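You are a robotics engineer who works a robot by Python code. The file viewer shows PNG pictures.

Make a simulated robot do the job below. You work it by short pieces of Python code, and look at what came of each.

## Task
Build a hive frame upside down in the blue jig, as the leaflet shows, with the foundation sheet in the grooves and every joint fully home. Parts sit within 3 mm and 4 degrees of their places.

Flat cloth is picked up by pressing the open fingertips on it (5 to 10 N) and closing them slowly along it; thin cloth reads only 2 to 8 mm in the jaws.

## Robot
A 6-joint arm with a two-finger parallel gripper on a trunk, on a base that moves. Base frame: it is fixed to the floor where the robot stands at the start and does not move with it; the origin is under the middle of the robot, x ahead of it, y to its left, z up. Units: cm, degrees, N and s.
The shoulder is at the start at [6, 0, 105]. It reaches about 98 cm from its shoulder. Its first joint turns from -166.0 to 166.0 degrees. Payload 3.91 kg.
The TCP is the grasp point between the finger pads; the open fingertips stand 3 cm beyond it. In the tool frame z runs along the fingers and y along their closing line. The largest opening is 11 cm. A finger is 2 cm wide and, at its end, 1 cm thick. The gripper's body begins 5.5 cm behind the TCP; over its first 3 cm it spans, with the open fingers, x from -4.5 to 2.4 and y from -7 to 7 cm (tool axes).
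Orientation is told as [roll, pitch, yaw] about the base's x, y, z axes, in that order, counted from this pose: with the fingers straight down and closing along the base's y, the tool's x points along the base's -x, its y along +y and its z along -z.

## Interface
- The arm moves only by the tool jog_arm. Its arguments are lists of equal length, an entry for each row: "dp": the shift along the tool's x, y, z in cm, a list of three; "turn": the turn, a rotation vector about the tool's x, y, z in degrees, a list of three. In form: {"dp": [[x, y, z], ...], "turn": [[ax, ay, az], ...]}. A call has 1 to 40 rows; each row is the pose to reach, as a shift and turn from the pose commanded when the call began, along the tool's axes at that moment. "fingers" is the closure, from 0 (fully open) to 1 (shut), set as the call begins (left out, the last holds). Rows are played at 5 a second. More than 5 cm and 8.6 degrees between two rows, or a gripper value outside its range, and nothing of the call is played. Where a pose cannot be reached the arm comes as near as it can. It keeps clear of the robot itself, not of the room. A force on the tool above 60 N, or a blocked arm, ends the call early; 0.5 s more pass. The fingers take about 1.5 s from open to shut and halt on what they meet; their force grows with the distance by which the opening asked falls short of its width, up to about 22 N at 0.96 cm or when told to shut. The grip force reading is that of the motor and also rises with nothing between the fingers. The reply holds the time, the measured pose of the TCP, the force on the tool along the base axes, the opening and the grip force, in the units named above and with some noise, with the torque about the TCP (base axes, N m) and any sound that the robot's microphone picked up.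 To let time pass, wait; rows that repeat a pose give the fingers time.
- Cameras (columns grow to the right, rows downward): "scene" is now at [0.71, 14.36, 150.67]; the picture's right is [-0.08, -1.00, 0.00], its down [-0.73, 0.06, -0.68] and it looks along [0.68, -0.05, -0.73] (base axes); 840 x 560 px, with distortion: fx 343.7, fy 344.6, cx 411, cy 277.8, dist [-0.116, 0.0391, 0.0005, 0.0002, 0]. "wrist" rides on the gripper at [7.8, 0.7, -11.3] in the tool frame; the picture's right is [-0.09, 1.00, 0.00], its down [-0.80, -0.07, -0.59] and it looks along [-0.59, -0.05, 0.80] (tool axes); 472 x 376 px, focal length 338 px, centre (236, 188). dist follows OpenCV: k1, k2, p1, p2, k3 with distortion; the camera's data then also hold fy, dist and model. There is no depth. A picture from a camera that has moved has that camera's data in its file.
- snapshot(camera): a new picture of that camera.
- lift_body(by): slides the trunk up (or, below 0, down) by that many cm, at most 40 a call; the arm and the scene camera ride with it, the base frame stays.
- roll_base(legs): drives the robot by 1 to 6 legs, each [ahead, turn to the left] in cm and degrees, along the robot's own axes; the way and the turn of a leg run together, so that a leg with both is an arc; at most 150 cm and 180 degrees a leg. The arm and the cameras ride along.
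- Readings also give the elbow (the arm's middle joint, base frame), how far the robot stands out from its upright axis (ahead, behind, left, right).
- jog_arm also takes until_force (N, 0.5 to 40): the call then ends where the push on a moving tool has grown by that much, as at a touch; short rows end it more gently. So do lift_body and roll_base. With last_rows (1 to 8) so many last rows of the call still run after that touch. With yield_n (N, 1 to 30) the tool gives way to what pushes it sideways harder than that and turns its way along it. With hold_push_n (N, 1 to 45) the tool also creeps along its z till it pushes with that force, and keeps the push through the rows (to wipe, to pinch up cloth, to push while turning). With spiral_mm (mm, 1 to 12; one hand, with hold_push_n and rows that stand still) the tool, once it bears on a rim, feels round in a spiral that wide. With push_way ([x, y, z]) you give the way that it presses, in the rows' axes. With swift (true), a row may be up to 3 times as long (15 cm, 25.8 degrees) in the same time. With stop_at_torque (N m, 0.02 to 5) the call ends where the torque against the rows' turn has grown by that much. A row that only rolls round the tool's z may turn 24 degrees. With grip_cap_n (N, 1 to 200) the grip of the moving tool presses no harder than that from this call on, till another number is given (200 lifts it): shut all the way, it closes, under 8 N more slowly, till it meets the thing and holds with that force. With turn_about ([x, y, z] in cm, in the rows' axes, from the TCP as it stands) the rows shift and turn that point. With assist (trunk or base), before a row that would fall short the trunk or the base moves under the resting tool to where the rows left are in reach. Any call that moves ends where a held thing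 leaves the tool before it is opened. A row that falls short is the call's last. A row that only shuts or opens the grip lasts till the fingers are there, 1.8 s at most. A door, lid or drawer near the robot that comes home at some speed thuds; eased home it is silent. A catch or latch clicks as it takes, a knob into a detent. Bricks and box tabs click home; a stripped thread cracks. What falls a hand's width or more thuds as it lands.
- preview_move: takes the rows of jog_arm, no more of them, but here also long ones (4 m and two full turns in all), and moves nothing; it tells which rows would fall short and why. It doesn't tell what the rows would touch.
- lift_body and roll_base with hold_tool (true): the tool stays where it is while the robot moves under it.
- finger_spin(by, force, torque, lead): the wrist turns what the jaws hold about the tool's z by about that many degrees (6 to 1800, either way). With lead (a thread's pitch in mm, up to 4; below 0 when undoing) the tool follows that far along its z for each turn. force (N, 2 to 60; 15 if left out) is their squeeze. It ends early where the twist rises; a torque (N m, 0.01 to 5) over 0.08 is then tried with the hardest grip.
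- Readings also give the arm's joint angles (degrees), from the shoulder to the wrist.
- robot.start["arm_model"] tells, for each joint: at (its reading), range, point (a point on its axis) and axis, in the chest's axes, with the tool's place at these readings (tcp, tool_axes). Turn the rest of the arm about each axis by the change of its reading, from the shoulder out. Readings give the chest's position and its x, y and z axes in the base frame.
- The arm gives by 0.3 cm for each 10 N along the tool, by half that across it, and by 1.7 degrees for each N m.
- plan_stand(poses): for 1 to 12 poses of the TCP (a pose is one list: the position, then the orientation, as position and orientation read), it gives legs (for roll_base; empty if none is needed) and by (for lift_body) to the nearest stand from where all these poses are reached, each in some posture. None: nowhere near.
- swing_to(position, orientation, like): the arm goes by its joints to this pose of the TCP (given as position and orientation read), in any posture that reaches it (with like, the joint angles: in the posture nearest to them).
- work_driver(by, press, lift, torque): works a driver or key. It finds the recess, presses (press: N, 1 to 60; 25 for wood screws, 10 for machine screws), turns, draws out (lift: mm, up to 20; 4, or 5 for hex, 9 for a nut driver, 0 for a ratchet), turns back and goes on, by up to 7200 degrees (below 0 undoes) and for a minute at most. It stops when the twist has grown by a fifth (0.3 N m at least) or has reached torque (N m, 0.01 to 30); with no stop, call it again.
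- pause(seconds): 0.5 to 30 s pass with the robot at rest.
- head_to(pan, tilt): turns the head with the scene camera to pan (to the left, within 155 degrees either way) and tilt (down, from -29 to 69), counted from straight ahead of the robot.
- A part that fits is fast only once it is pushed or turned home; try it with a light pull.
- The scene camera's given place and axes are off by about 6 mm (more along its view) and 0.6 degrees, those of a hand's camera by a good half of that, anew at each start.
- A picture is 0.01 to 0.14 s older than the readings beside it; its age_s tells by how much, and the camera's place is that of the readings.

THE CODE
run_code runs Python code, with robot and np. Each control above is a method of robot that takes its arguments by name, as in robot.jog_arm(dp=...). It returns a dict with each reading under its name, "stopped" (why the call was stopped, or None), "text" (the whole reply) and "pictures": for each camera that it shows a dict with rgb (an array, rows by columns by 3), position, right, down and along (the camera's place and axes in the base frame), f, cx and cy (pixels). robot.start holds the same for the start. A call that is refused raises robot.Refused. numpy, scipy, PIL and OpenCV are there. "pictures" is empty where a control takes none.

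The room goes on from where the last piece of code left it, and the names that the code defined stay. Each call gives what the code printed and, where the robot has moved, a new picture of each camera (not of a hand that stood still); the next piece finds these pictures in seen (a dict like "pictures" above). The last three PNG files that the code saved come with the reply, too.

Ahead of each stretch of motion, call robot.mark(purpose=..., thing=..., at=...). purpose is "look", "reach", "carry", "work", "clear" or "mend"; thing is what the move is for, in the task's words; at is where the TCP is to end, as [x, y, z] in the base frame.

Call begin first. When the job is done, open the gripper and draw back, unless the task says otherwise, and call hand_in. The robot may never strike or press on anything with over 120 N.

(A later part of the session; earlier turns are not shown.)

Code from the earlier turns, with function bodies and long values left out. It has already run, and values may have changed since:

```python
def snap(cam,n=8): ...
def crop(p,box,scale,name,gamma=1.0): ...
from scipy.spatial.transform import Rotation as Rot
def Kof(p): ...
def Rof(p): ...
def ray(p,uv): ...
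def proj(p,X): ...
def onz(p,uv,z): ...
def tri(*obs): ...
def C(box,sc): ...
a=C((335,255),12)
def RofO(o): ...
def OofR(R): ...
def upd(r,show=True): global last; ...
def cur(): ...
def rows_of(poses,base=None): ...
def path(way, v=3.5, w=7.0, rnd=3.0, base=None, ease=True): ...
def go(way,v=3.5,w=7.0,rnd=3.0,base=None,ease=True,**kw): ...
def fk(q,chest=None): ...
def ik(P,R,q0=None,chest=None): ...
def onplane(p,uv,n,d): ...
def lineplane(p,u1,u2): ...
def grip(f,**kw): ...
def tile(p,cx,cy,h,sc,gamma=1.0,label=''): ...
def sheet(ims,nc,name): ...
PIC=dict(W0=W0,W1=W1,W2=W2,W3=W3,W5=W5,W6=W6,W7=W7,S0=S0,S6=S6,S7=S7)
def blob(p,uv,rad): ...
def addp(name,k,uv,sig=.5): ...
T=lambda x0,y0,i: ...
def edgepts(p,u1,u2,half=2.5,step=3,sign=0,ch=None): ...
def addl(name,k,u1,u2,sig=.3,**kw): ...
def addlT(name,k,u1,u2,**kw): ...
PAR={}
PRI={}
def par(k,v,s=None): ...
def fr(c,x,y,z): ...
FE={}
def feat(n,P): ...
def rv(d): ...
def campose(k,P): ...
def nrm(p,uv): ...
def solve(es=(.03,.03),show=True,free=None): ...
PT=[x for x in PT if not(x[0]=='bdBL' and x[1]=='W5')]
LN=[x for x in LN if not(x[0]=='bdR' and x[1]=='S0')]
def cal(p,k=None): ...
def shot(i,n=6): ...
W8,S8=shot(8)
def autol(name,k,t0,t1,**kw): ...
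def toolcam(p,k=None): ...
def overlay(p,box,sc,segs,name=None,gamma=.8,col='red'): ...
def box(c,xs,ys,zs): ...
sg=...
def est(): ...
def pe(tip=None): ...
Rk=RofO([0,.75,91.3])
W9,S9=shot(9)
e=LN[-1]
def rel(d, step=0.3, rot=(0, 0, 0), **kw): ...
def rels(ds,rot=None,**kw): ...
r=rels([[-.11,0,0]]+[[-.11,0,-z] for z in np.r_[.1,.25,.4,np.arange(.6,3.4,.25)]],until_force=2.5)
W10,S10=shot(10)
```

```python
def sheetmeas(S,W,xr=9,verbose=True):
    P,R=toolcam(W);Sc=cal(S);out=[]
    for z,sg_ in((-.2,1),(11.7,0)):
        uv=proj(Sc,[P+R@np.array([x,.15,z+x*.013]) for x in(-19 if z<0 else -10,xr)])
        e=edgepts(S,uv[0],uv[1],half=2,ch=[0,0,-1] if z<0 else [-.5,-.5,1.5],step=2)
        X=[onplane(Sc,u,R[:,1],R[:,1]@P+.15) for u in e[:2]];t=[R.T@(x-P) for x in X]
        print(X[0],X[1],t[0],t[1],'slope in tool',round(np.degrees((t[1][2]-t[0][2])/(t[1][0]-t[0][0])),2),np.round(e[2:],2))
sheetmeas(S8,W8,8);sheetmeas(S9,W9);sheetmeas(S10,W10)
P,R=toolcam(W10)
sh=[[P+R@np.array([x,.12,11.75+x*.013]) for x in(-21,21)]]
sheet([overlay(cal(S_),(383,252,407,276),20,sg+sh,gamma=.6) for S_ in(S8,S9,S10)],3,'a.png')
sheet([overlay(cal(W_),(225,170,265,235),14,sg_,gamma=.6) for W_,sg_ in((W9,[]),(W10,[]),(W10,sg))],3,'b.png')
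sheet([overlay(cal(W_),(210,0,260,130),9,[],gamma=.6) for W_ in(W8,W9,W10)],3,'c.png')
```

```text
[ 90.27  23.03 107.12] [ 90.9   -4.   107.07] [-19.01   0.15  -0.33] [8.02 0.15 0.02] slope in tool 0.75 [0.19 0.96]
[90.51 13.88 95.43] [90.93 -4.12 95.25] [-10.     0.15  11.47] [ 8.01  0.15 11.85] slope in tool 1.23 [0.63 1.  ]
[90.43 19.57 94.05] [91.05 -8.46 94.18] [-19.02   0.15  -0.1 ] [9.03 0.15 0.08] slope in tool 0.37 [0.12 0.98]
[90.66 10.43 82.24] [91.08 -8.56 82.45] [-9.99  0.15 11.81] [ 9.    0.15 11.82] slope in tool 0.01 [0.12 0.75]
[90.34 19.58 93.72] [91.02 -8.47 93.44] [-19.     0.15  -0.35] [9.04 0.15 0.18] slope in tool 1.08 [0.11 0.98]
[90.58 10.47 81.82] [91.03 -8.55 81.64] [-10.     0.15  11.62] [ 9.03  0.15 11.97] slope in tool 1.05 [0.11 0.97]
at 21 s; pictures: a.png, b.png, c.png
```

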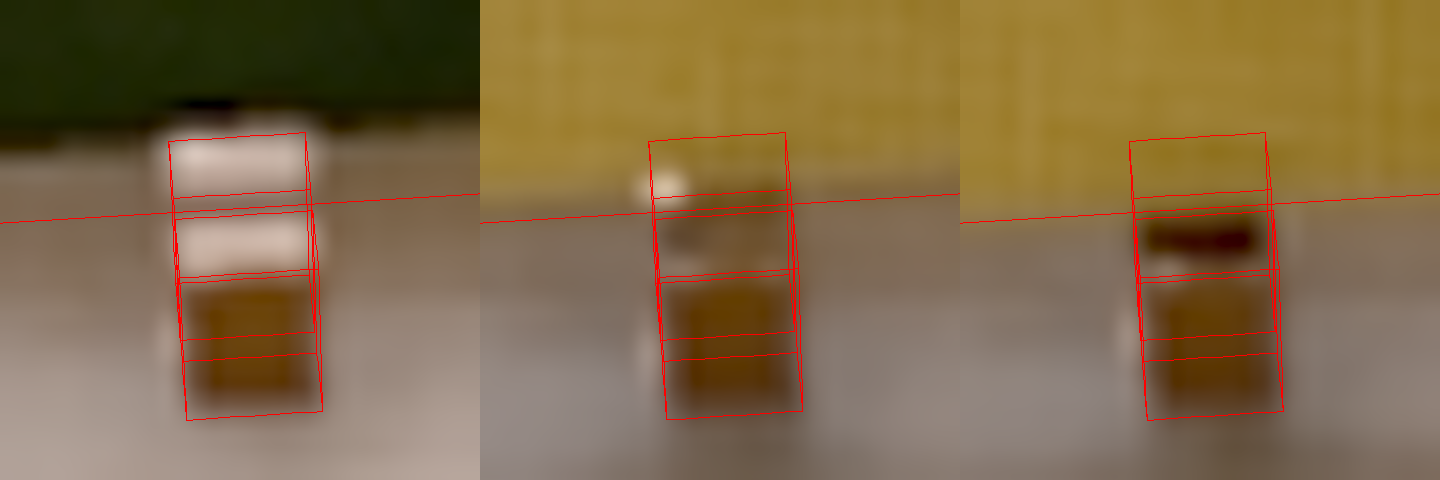

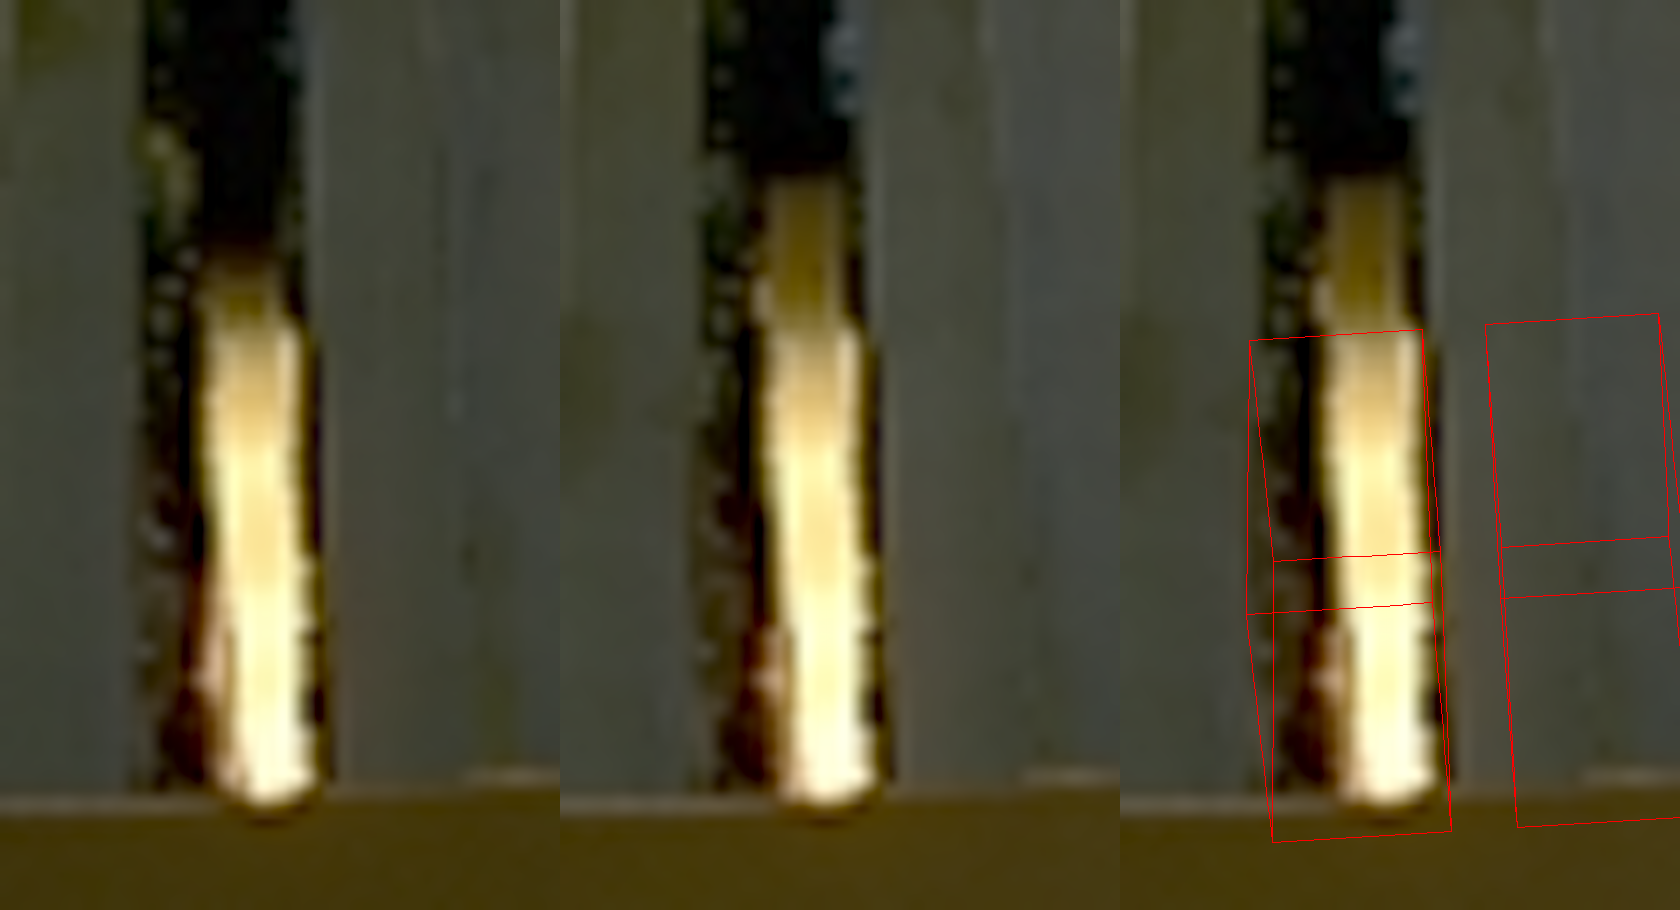

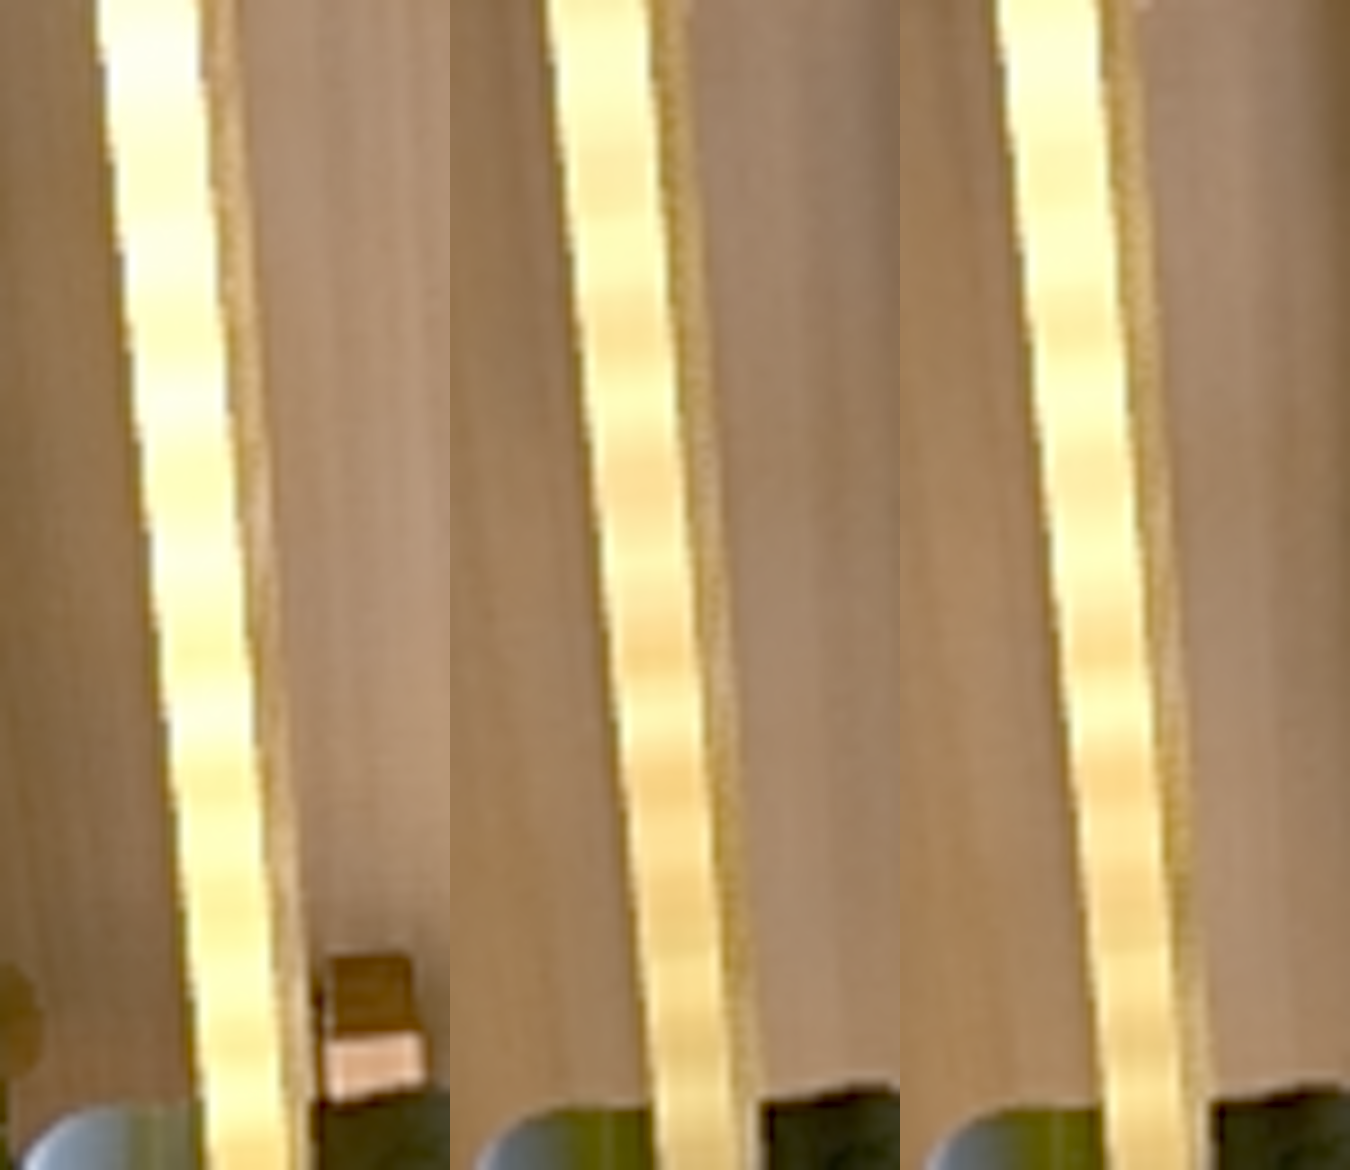

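```python
def pivot(steps,pv,**kw):
    # steps: (shift, yaw in degrees) about the base-frame point pv
    P,R=est();pv=np.array(pv,float);ps=[]
    for d,yw in steps:
        M=rv([0,0,yw]) if np.isscalar(yw) else rv(yw);ps.append((pv+M@(P-pv)+np.array(d,float),M@R))
    return upd(robot.jog_arm(**rows_of(ps,(P,R)),**kw))
pv=[91.3,-12.5,81.7]
r=pivot([([0,0,-.12],0),([0,0,-.2],.12),([0,0,-.25],.25),([0,0,-.3],.38),([0,0,-.36],.5)],pv);pe([-13,-.03,11.55])
W11,S11=shot(11);sheetmeas(S11,W11)
```

```text
t 22.1 pos [91.0, 0.48, 93.21] ori [-0.2, 0.9, 91.7] F [0.3, -0.2, -1.5] M [0.02, -0.1, -0.11] w 0.25 ff 22.0 stop None {}
est [90.99  0.52 93.13] [-0.21  0.94 91.65] [90.69 13.33 81.37]
[90.29 19.55 93.21] [91.09 -8.49 93.05] [-19.     0.15  -0.44] [9.05 0.15 0.18] slope in tool 1.28 [0.14 0.98]
[90.6  10.35 81.33] [91.14 -8.65 81.35] [-10.     0.15  11.59] [ 9.01  0.15 11.88] slope in tool 0.88 [0.15 1.  ]
at 22 s; pictures: scene, wrist
```

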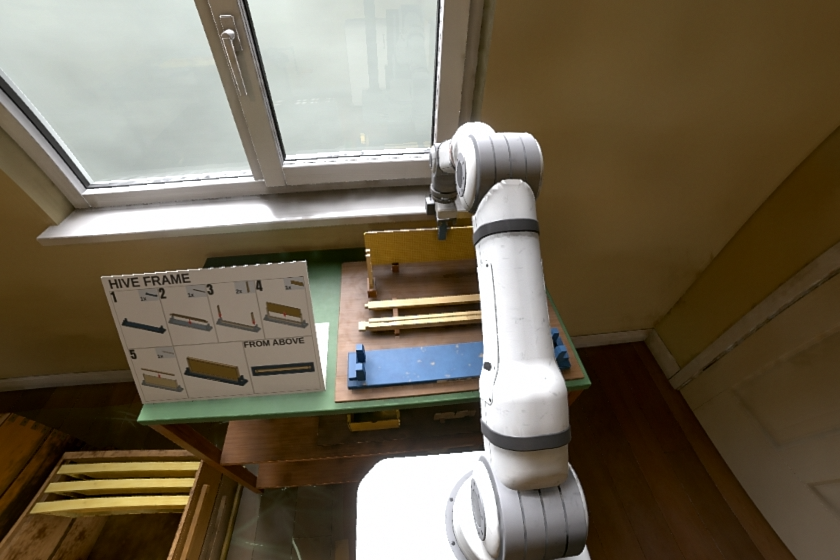

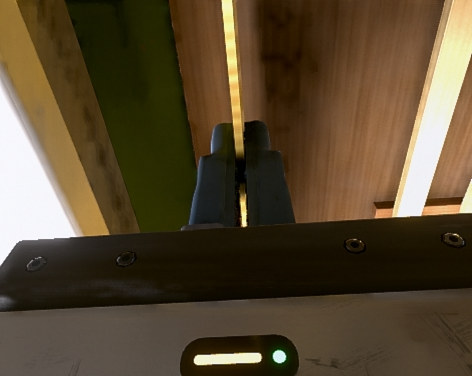

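```python
r=pivot([([0,0,-z],-min(.3,z)) for z in (.2,.6,1.0,1.4,1.8,2.1,2.3,2.45,2.6,2.75,2.9)],pv,until_force=4);pe([0,-.03,11.75])
W12,S12=shot(12);sheetmeas(S12,W12)
```

```text
t 24.9 pos [90.98, 0.51, 90.67] ori [0.0, 1.1, 91.8] F [0.1, -0.1, 1.6] M [-0.15, 0.01, -0.13] w 0.25 ff 21.8 stop stopped in row 11: the force on the tool changed by as much as was asked; the commanded pose now lies on the row's line, as far along as the tool got {}
est [90.95  0.52 90.73] [ 0.01  1.05 91.65] [90.99  0.31 78.99]
[90.26 19.53 90.67] [91.03 -8.55 90.58] [-19.01   0.15  -0.23] [9.07 0.15 0.35] slope in tool 1.2 [0.11 0.96]
[90.51 10.31 78.96] [91.04 -8.73 78.88] [-10.     0.15  11.64] [ 9.04  0.15 12.06] slope in tool 1.25 [0.15 0.94]
at 25 s; pictures: scene, wrist
```

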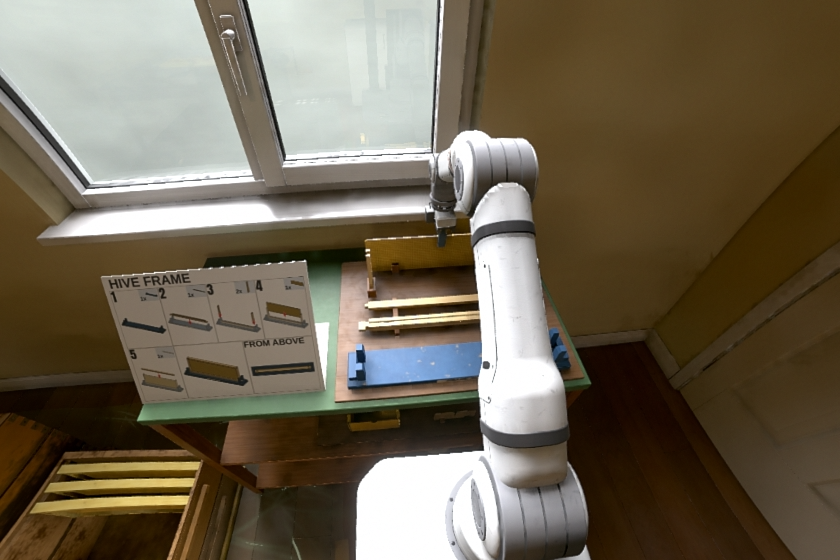

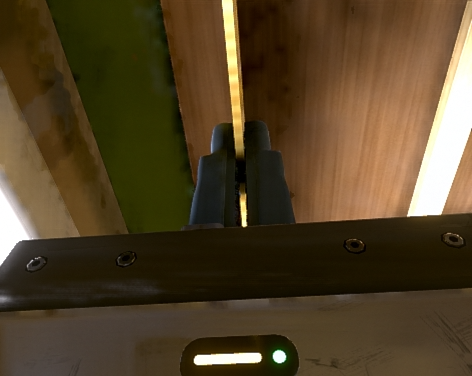

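```python
ims=[]
for k,X in [('W2',[69.5,22,82]),('W7',[69.5,22,82]),('W8',[69.5,22,82]),('S7',[69.5,22,82]),('S0',[70.5,-22,82]),('W1',[70.5,-20,82])]:
    uv=proj(cal(PIC[k]),X)[0];im,inf=tile(PIC[k],uv[0],uv[1],24,10,1.6,k);ims.append(im);print(k,inf)
sheet(ims,3,'a.png')
ims=[]
for k,X in [('S8',[58,22,83]),('S8',[59,-23,83]),('S0',[59,-23,83]),('W0',[57,-23,83]),('W8',[83,20,83]),('W6',[83,20,83])]:
    uv=proj(cal(PIC[k]),X)[0];im,inf=tile(PIC[k],uv[0],uv[1],24,10,.7,k);ims.append(im);print(k,inf)
sheet(ims,3,'b.png')
crop(W8,(280,0,472,230),6,'c.png',1.3)
```

```text
W2 (191, 192, 10)
W7 (305, 161, 10)
W8 (387, 151, 10)
S7 (339, 298, 10)
S0 (491, 234, 10)
W1 (-20, 2, 10)
S8 (338, 337, 10)
S8 (531, 320, 10)
S0 (507, 261, 10)
W0 (290, 180, 10)
W8 (284, 147, 10)
W6 (78, 169, 10)
at 25 s; pictures: a.png, b.png, c.png
```

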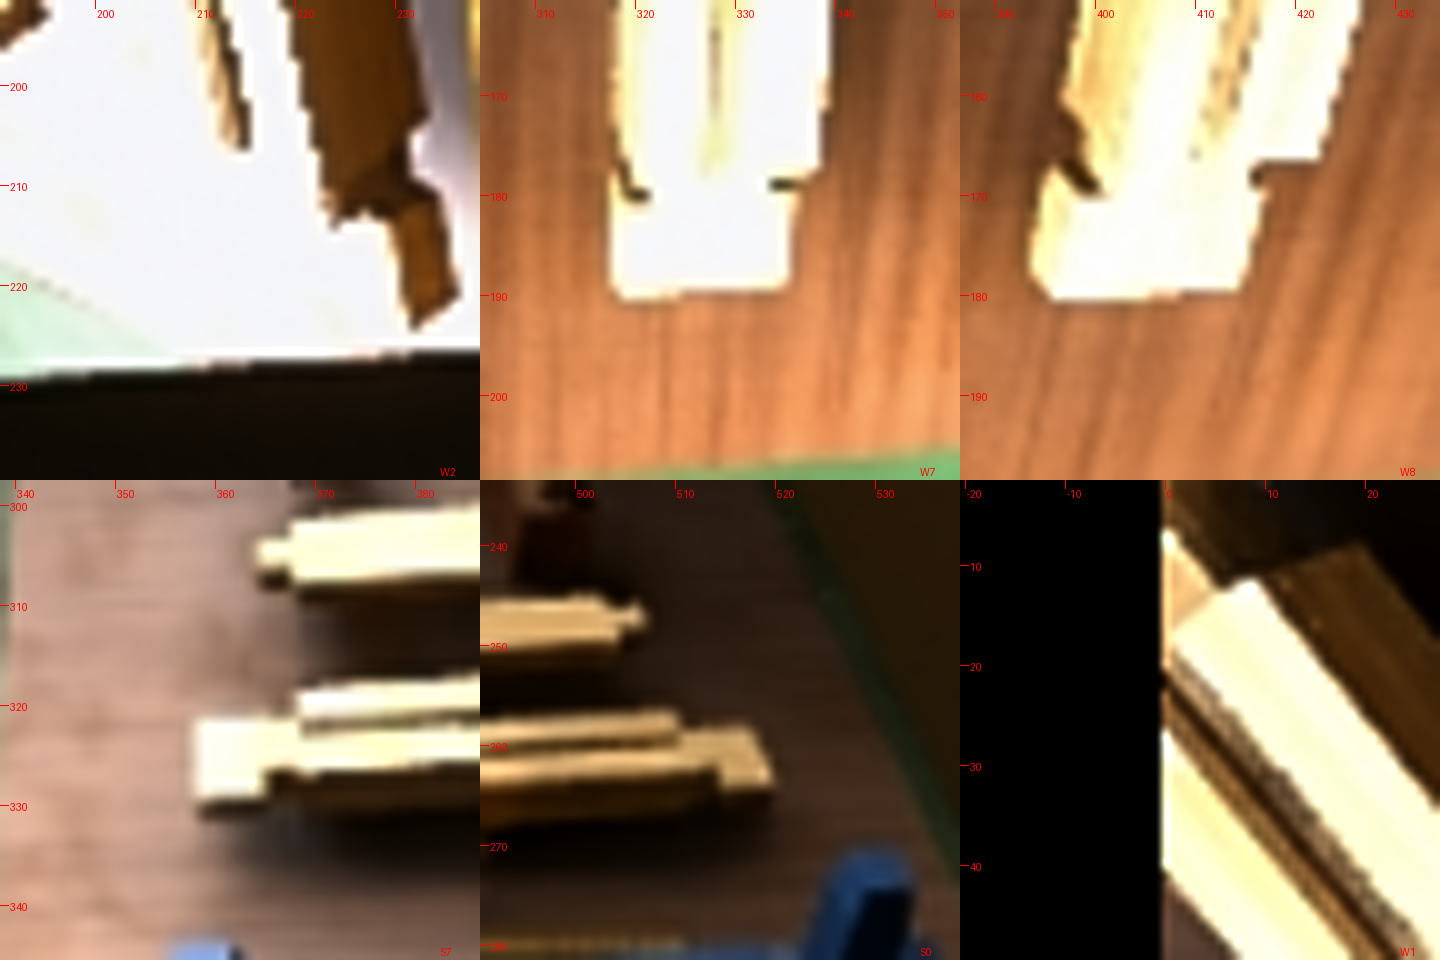

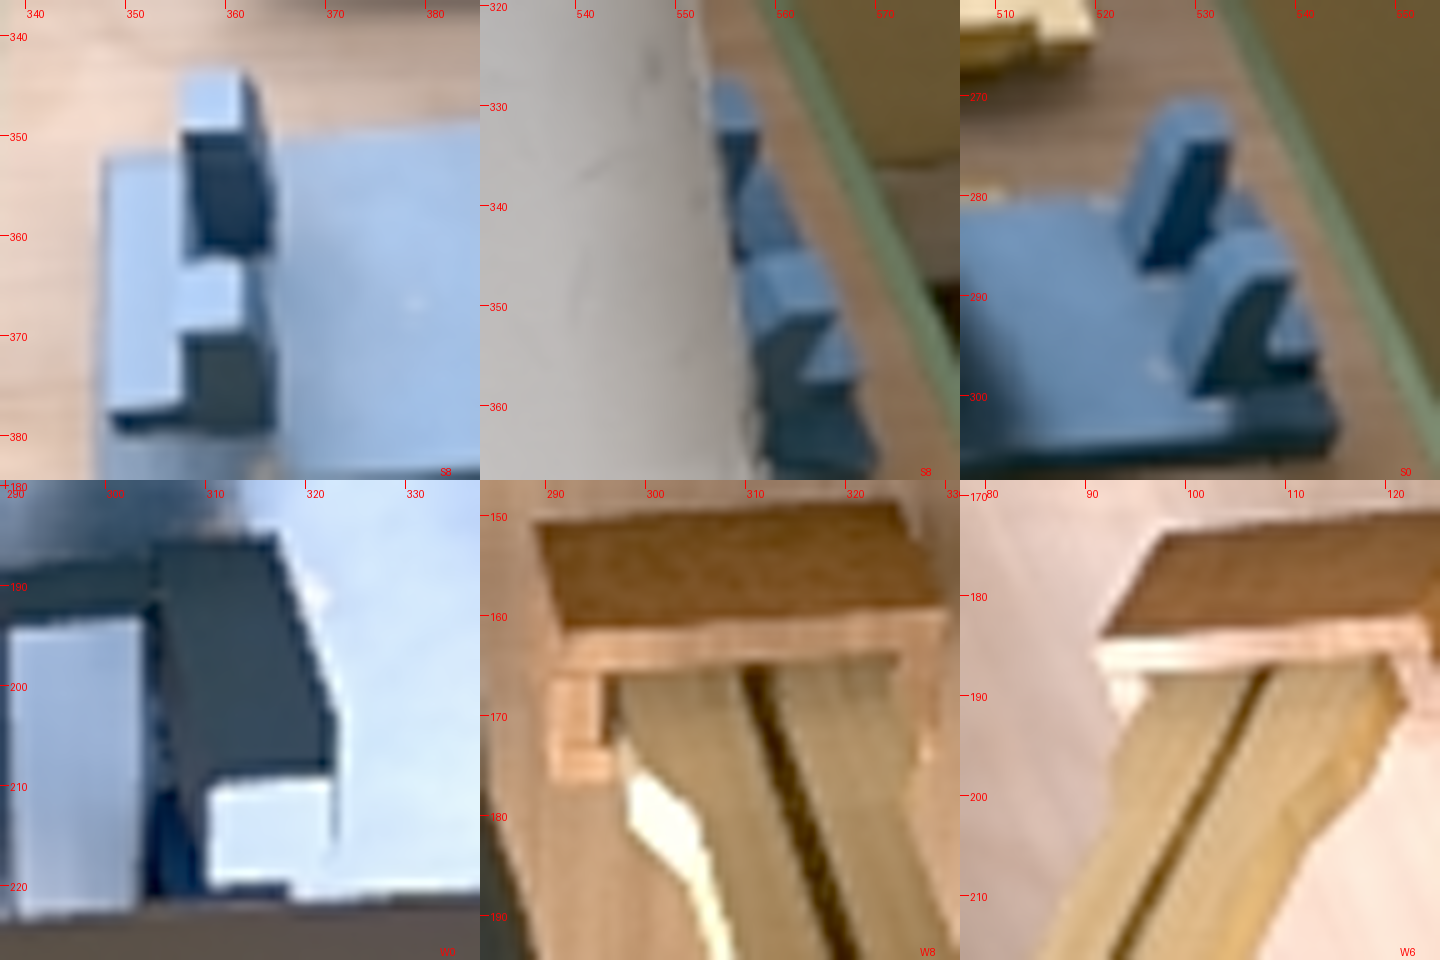

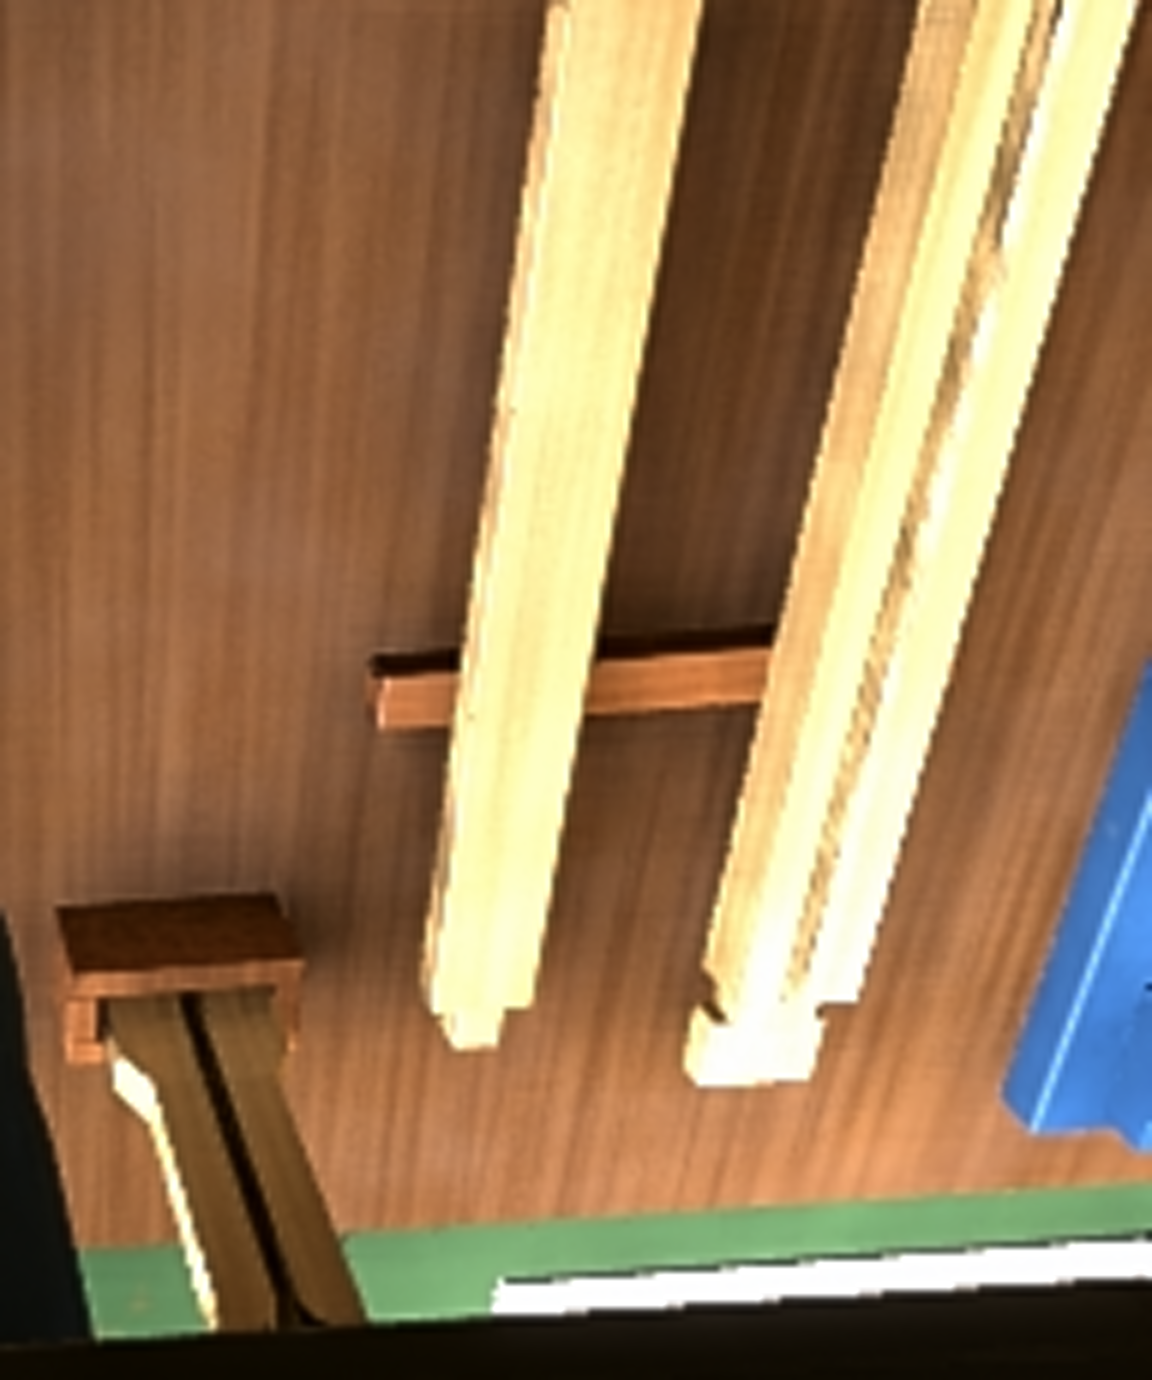

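```python
par('tb',[69.8,0,81.8,1.3]);par('tbd',[1.35,20.6,23.6,2.0,1.0,1.35])
par('jd',[21.8,23.8,1.4,3.3,4.8,3.8,.4,.4,26],[9]*9)
PRI.pop('jg')
def tbp(P,end,what,side,lev):
    hw,Ls,Le,h,hl,lw=P['tbd'];sy=1 if end=='L' else -1;sx=1 if side=='b' else -1
    return fr(P['tb'],sx*(hw if what=='s' else lw),sy*(Ls if what=='s' else Le),-h if lev=='b' else (0 if what=='s' else hl-h))
for e_ in 'LR':
  for w_ in 'se':
    for s_ in 'fb':
      for l_ in 'tb': FE['tb'+e_+w_+s_+l_]=lambda P,a_=(e_,w_,s_,l_):tbp(P,*a_)
for s_ in 'fb':
    for l_ in 'tb': FE['tb_'+s_+l_]=lambda P,s_=s_,l_=l_:(tbp(P,'R','s',s_,l_),tbp(P,'L','s',s_,l_))
def jp(P,end,post,lev,side,io):
    Lp,Lo,hs,ho,hp,hc,cx,cy,_=P['jd'];sy=1 if end=='L' else -1;sp=1 if post=='B' else -1
    slot=(side=='f')==(post=='B')
    x=sp*((hs+(cx if lev=='t' else 0)) if slot else ho);y=sy*((Lp+(cy if lev=='t' else 0)) if io=='i' else Lo)
    return fr(P['jg'],x,y,dict(b=0,c=hc,t=hp)[lev])
import itertools
for a_ in itertools.product('LR','FB','bct','fb','io'): FE['p%s%s_%s%s%s'%a_]=lambda P,a_=a_:jp(P,*a_)
for k in('pRF_tfo','pLF_bfi','pRF_bfi','rkR'): PAR.pop(k)
PT=[x for x in PT if x[0] not in('pRF_tfo','pLF_bfi','pRF_bfi')]
FE['jgBL']=lambda P:fr(P['jg'],P['jg'][4],P['jd'][8],0)
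def addm(k,f,sig=.5,**kw):
    for n_,uv in kw.items(): addp(n_,k,f(*uv),sig)
addm('W7',T(305,161,1),tbLeft=(790,288),tbLebt=(618,301),tbLsft=(822,178))
addm('W8',T(387,151,2),tbLeft=(1240,288),tbLebt=(1053,302),tbLsft=(1321,158),tbLebb=(1028,272))
addm('W2',T(191,192,0),tbLeft=(413,332),tbLefb=(459,297),tbLsfb=(430,117))
addm('S7',T(339,298,3),tbLebt=(194,719),tbLeft=(197,802),tbLsbt=(299,689))
addm('S0',T(491,234,4),tbRebt=(752,727),tbReft=(775,786),tbRsbt=(677,710))
addm('S0',a,tbLebt=(308,158),tbLeft=(312,238),tbLsbt=(416,124))
addm('W1',T(-20,2,5),tbRsft=(1255,577),tbRsfb=(1362,540))
addm('W7',C((360,160),14),pLB_bbi=(345,198),pLB_bfi=(527,181),pLB_cbi=(503,424),pLB_tbi=(524,514),pLB_tfi=(686,499),pLB_tbo=(492,628),pLB_tfo=(662,610),pLF_bbi=(788,158),pLF_bfi=(978,143),pLF_cbi=(983,385),pLF_cfi=(1170,371),pLF_tbi=(1050,473),pLF_tfi=(1205,456),pLF_tfo=(1165,570),pLF_tbo=(1010,585),jgBL=(172,503))
addm('S8',T(338,337,0),pLB_tbo=(179,72),pLB_tbi=(246,67),pLB_tfi=(245,129),pLB_tfo=(180,133),pLF_tfo=(180,334),pLF_tfi=(246,331),pLF_bfi=(277,432),jgBL=(105,157))
addm('S8',T(531,320,1),pRF_tfo=(838,309),pRB_tfo=(762,130),pRB_tbo=(738,77),pRF_tbo=(808,249))
addm('S0',T(507,261,2),pRF_bfi=(1190,397),pRB_bfi=(1137,273),pRB_tfo=(1234,138),pRF_tfo=(1297,273))
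addm('S0',a,pLF_tfo=(279,559),pLF_tfi=(354,555),pLF_tbi=(353,488),pLF_bfi=(380,694))
addm('W0',T(290,180,3),pRF_bfi=(276,533),pRF_bfo=(150,541),pRF_tfo=(206,783),pRF_tfi=(333,773),pRF_cfi=(340,712))
PT=[(n_,'S7' if k=='S8' else k,uv,s_) for n_,k,uv,s_ in PT]
solve((.05,.06),show=['tb','tbd','jg','jd'])
def autor(name,k,r0,r1,ax=1,**kw):
    # the stretch of a model line between two picture rows (or columns)
    a_,b_=np.array(feat(name,PAR));p=cal(PIC[k],k);X=a_+np.linspace(-.02,1.02,600)[:,None]*(b_-a_);X=X[(X-p['position'])@p['along']>3]
    uv=proj(p,X);addl(name,k,uv[abs(uv[:,ax]-r0).argmin()],uv[abs(uv[:,ax]-r1).argmin()],**kw)
for n_,k,r0,r1 in [('tb_ft','W8',3,160),('tb_bb','W8',3,100),('tb_ft','W7',3,170),('tb_ft','W1',16,165),('tb_bt','W1',48,180),('tb_fb','W1',90,155),('tb_bt','W6',3,180),('tb_ft','W6',3,130),('tb_ft','W2',3,200),('tb_fb','W2',3,135),('tb_ft','W3',3,120),('tb_fb','W3',3,170)]: autor(n_,k,r0,r1,half=1.8,sig=.4)
solve((.05,.06),show=['dW','dS','bd','tb','tbd','jg','jd'])
```

```text
cost 80.3 n 429
jg [58.538, -0.252, 80.422, 1.366, 4.4] +- [0.05 0.06 0.07 0.1  0.02]
tb [69.996, -0.006, 81.886, 1.246] +- [0.07 0.08 0.09 0.13]
tbd [1.295, 20.837, 23.496, 1.797, 0.851, 1.248] +- [0.05 0.05 0.05 0.08 0.06 0.03]
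jd [21.843, 23.536, 1.373, 3.201, 5.001, 4.008, 0.294, 0.276, 25.83] +- [0.05 0.05 0.05 0.02 0.04 0.06 0.05 0.04 0.1 ]
cost 81.9 n 453
dW [-0.225, 0.15, -0.062, 0.032, 0.171, -0.128] +- [0.06 0.06 0.07 0.07 0.07 0.07]
dS [-0.098, 0.123, -0.938, 0.099, 0.185, -0.372] +- [0.19 0.19 0.16 0.12 0.12 0.09]
bd [73.512, 0.104, 78.8, 1.298, 21.888, 28.842] +- [0.05 0.07 0.07 0.1  0.03 0.05]
jg [58.539, -0.249, 80.42, 1.372, 4.4] +- [0.05 0.06 0.06 0.1  0.02]
tb [70.009, 0.0, 81.823, 1.291] +- [0.05 0.07 0.06 0.1 ]
tbd [1.297, 20.85, 23.495, 1.741, 0.855, 1.246] +- [0.01 0.04 0.05 0.02 0.05 0.03]
jd [21.84, 23.534, 1.373, 3.202, 5.001, 4.008, 0.294, 0.277, 25.828] +- [0.05 0.05 0.05 0.02 0.04 0.06 0.05 0.04 0.1 ]
at 25 s; pictures: none, as the robot has not moved
```

```python
Ry=RofO([0,0,91.3])
robot.mark(purpose='clear',thing='foundation sheet',at=[91,0.5,96])
r=grip(0.6)
W13,S13=shot(13,3)
robot.mark(purpose='reach',thing='top bar',at=[70,0,83.3])
r=go([([90.95,0.5,97.5],Ry),([72,0,94],Ry),([70,0,87],Ry)],v=3,rnd=2,base=est());pe()
W14,S14=shot(14)
crop(W13,(0,0,472,250),3,'a.png');crop(W14,(0,0,472,250),3,'b.png')
```

```text
t 26.1 pos [90.94, 0.55, 90.65] ori [0.1, 0.8, 91.7] F [0.2, -0.5, -1.0] M [-0.01, -0.03, -0.02] w 4.44 ff 0.0 stop None {'mean force': [0.18, -0.13, 0.49]}
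t 29.3 pos [70.02, 0.15, 87.04] ori [-0.1, 0.1, 91.1] F [0.4, -0.4, -0.1] M [0.0, 0.0, -0.02] w 4.44 ff 0.0 stop None {}
est [70.    0.11 87.06] [-0.1   0.09 91.15]
at 29 s; pictures: scene, wrist, a.png, b.png
```

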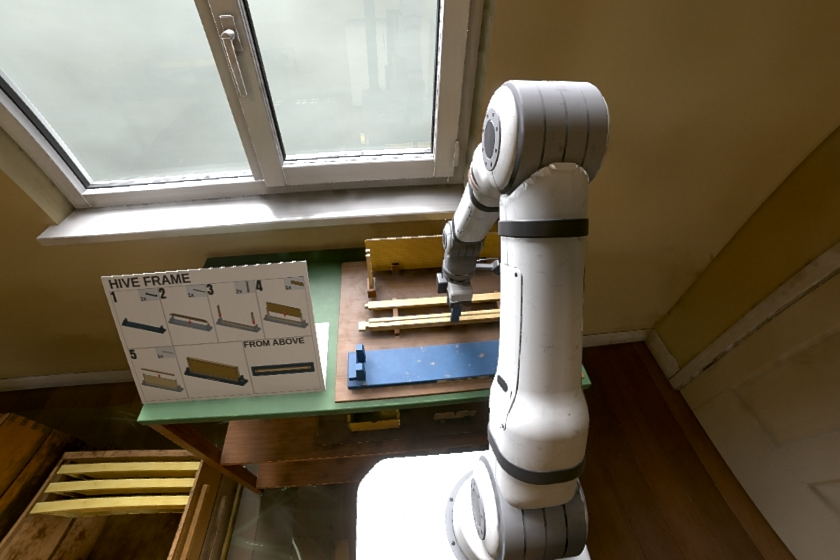

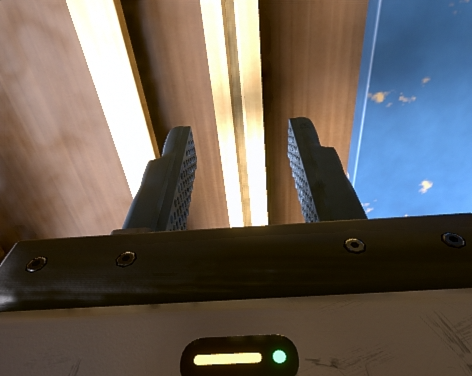

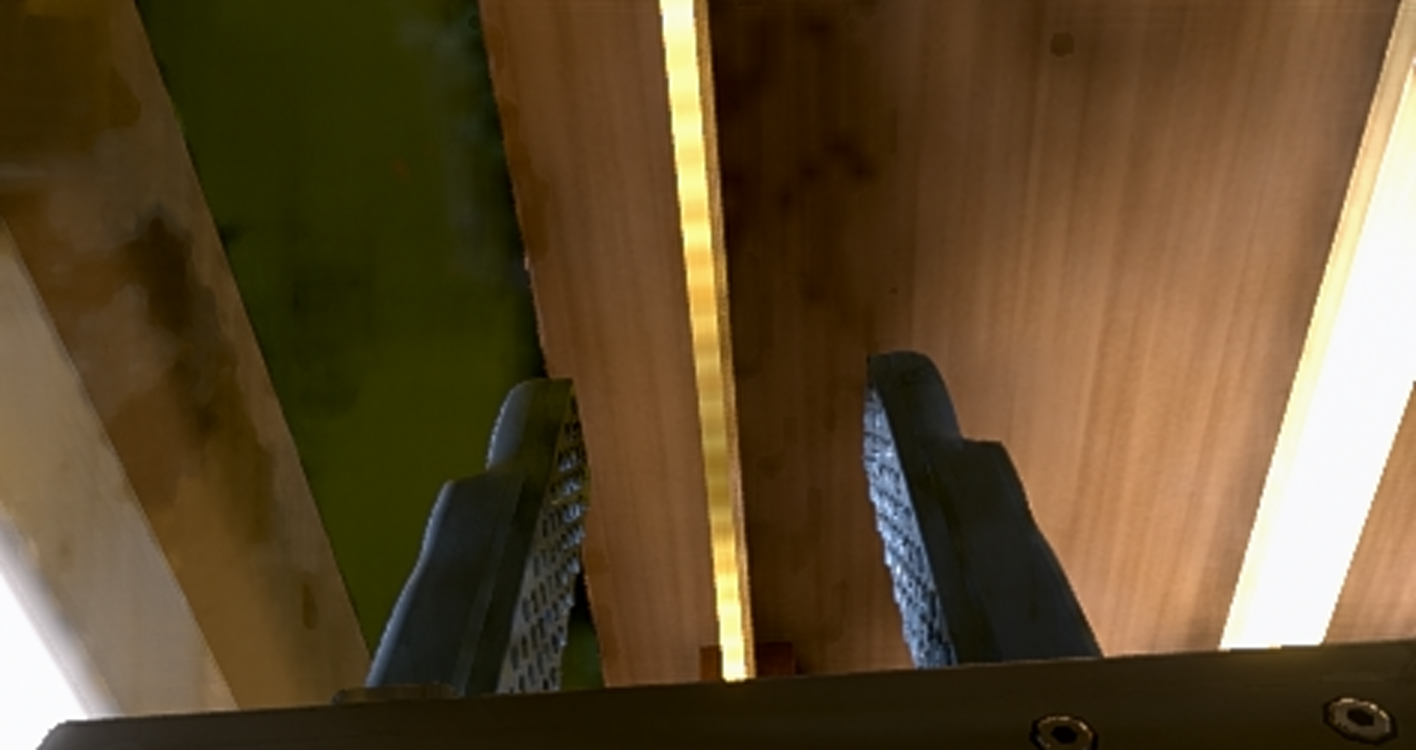

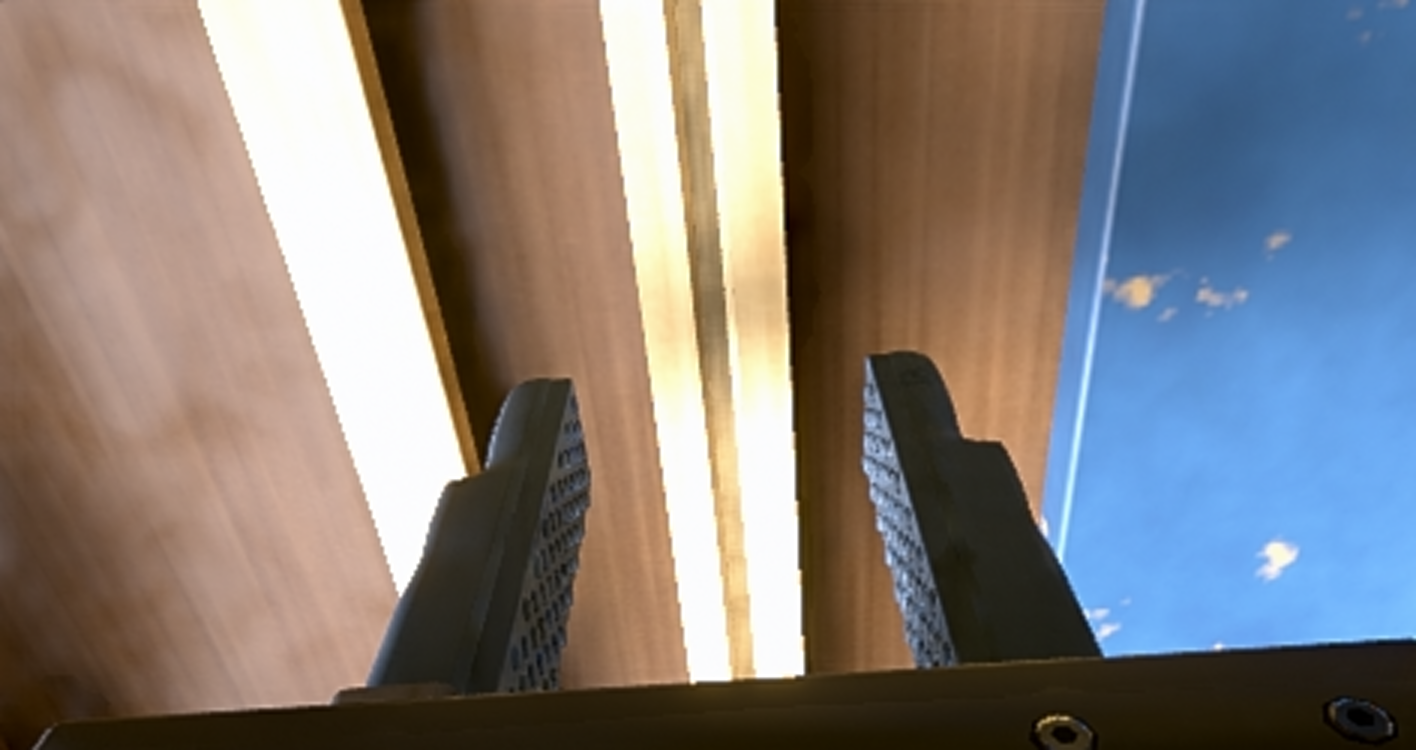

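```python
def chips(k,names,rad=None):
    p=cal(PIC[k],k)
    for n_ in names:
        X=FE[n_](PAR);uv=proj(p,X)[0];d=np.linalg.norm(X-p['position']);u2=blob(PIC[k],uv,rad or 340*(.8 if n_!='c3' else 1.05)/d)
        if np.linalg.norm(u2-uv)>3: print('skip',n_,u2-uv)
        else: addp(n_,k,u2,.4 if n_!='c3' else .8)
chips('W14',['c1','c4'])
for n_,r1 in(('tb_ft',220),('tb_bt',220),('jgBb',160)): autor(n_,'W14',3,r1,sig=.4)
solve((.05,.06),show=['dW','bd','tb','tbd','jg'])
tb=PAR['tb'];print('e14',PAR['eW14'])
G=[tb[0],tb[1],tb[2]-1.45+2.95]
robot.mark(purpose='reach',thing='top bar',at=G)
r=go([(G,RofO([0,0,90+tb[3]+.1]))],v=1.5,base=est());pe()
r=grip(1.0);pe()
W15,S15=shot(15)
crop(W15,(0,0,472,250),3,'a.png')
```

```text
check tb_ft W14 [-2.06  0.08] [-1.04  0.04] (np.float64(0.13810002759717155), np.float64(0.9722222222222222))
cost 84.0 n 469
dW [-0.215, 0.153, -0.05, 0.041, 0.164, -0.133] +- [0.06 0.06 0.07 0.07 0.07 0.07]
bd [73.524, 0.112, 78.782, 1.3, 21.893, 28.845] +- [0.05 0.07 0.06 0.1  0.03 0.05]
jg [58.55, -0.241, 80.402, 1.372, 4.403] +- [0.05 0.06 0.06 0.1  0.02]
tb [70.019, 0.009, 81.8, 1.304] +- [0.05 0.07 0.06 0.1 ]
tbd [1.285, 20.854, 23.5, 1.748, 0.862, 1.245] +- [0.01 0.04 0.05 0.02 0.05 0.03]
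e14 [ 0.04 -0.   -0.01  0.01  0.01  0.01]
t 30.7 pos [70.13, -0.13, 83.15] ori [-0.1, 0.1, 91.1] F [0.7, 1.1, 0.4] M [0.02, 0.01, 0.0] w 4.44 ff 0.1 stop None {}
est [70.04 -0.03 83.17] [-0.04  0.06 91.07] 
t 31.8 pos [70.08, -0.12, 83.13] ori [0.0, 0.0, 91.5] F [-0.9, 0.2, -0.2] M [-0.05, -0.02, 0.02] w 2.49 ff 21.8 stop None {'mean force': [-0.19, -0.1, 0.13]}
est [69.99  0.03 83.26] [-0.05  0.05 91.56]
at 32 s; pictures: scene, wrist, a.png
```

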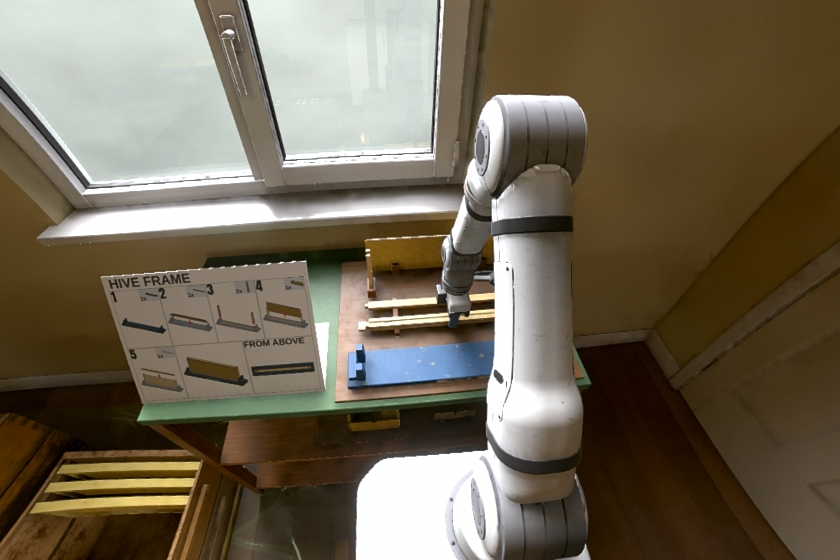

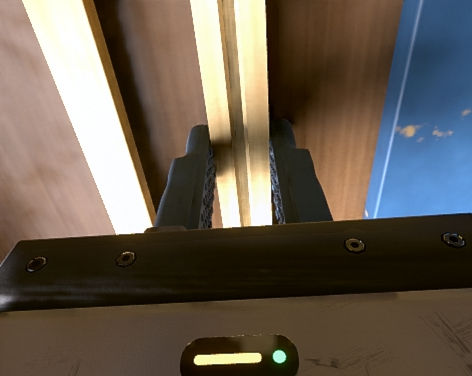

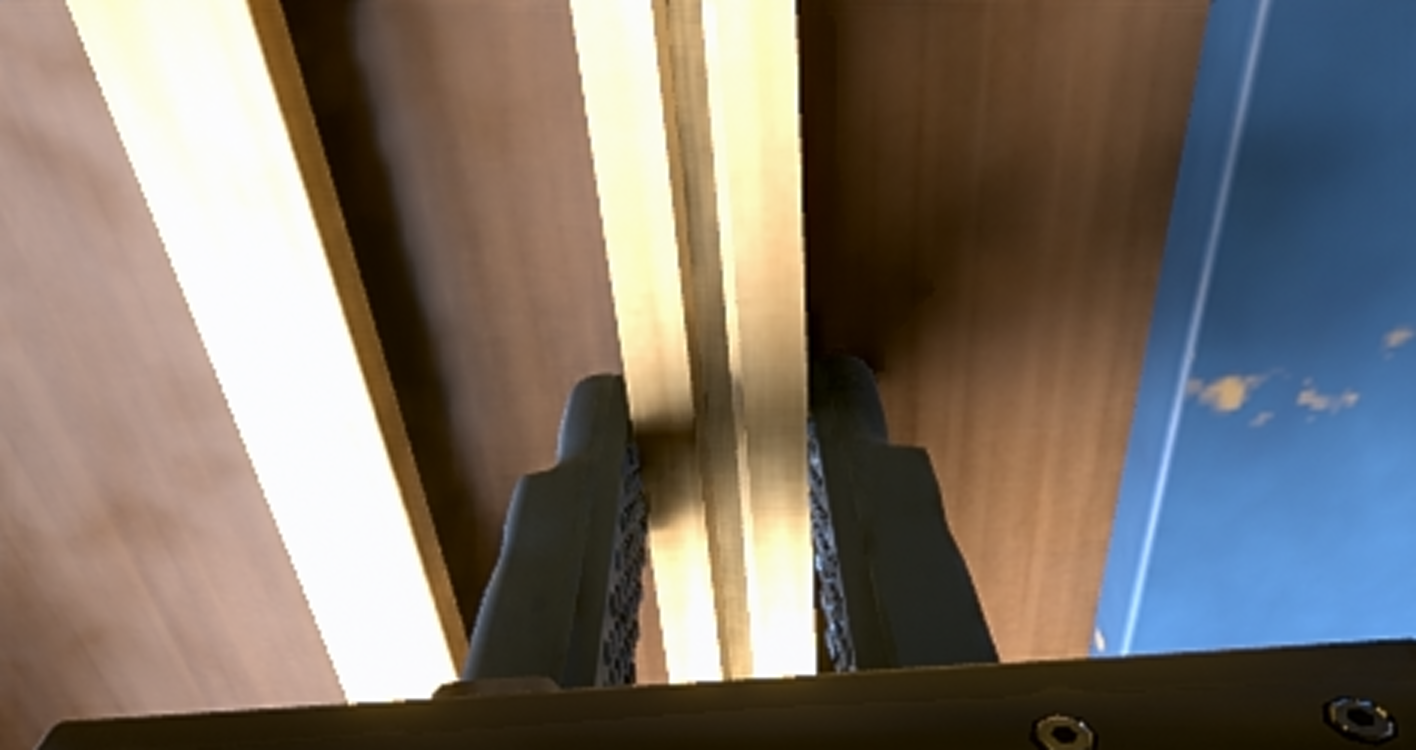

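```python
Pg,Rg_=est();jg=PAR['jg'].copy()
robot.mark(purpose='carry',thing='top bar',at=[58.55,-.22,83.6])
Rj=RofO([0,0.05,91.45])
r=go([([69.5,0,91],Rj),([58.55,-.22,91.5],Rj),([58.55,-.22,89.3],Rj)],v=2.5,rnd=2,base=est());pe()
W16,S16=shot(16)
def tbsegs(c):
    return box(c,(-1.25,1.25),(-20.83,20.83),(0,1.75))+box(c,(-1.25,1.25),(21.85,23.5),(0,.86))+box(c,(-1.25,1.25),(-21.85,-23.5),(0,.86))
def jigsegs():
    o=[]
    for e_ in 'LR':
        for p_ in 'FB':
            k4=[('f','i'),('b','i'),('b','o'),('f','o')]
            for i in range(4):
                for l_ in 'bt': o.append([jp(PAR,e_,p_,l_,*k4[i]),jp(PAR,e_,p_,l_,*k4[i-1])])
                o+=[[jp(PAR,e_,p_,'b',*k4[i]),jp(PAR,e_,p_,'c',*k4[i])],[jp(PAR,e_,p_,'c',*k4[i]),jp(PAR,e_,p_,'t',*k4[i])]]
    return o
P,R=est();held=[[P+R@Rg_.T@(x-Pg) for x in s_] for s_ in tbsegs([70.0,0.01,80.05,1.5])]
sheet([overlay(cal(S16,'S7'),(335,325,395,390),12,held+jigsegs()),overlay(cal(S16,'S7'),(335,325,395,390),12,[])],2,'a.png')
chips('W16',['c4'])
print([x for x in PT if x[1]=='W16'],proj(cal(W16),FE['c4'](PAR)))
for n_ in('jgF','jgB'):
    autor(n_,'W16',3,190,half=4);print([rv([0,0,-jg[3]])@(onz(cal(W16),u,jg[2])-jg[:3]) for u in LN[-1][2:4]])
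crop(W16,(0,0,472,250),3,'b.png')
```

```text
t 34.4 pos [58.51, -0.23, 89.23] ori [0.3, -0.1, 91.3] F [0.0, -0.4, -1.1] M [-0.01, 0.03, -0.01] w 2.49 ff 21.8 stop None {}
est [58.55 -0.29 89.31] [ 0.34 -0.05 91.4 ] 
skip c4 [-11.24   1.69]
[] [[180.81  99.81]]
[array([-4.48, -4.72,  0.  ]), array([-4.38,  7.77,  0.  ])]
check jgB W16 [ 1.24 -0.26] [ 1.67 -0.35] (np.float64(1.0161109278037304), np.float64(1.0))
[array([ 4.33, -5.52,  0.  ]), array([4.27, 6.97, 0.  ])]
at 34 s; pictures: scene, wrist, a.png, b.png
```

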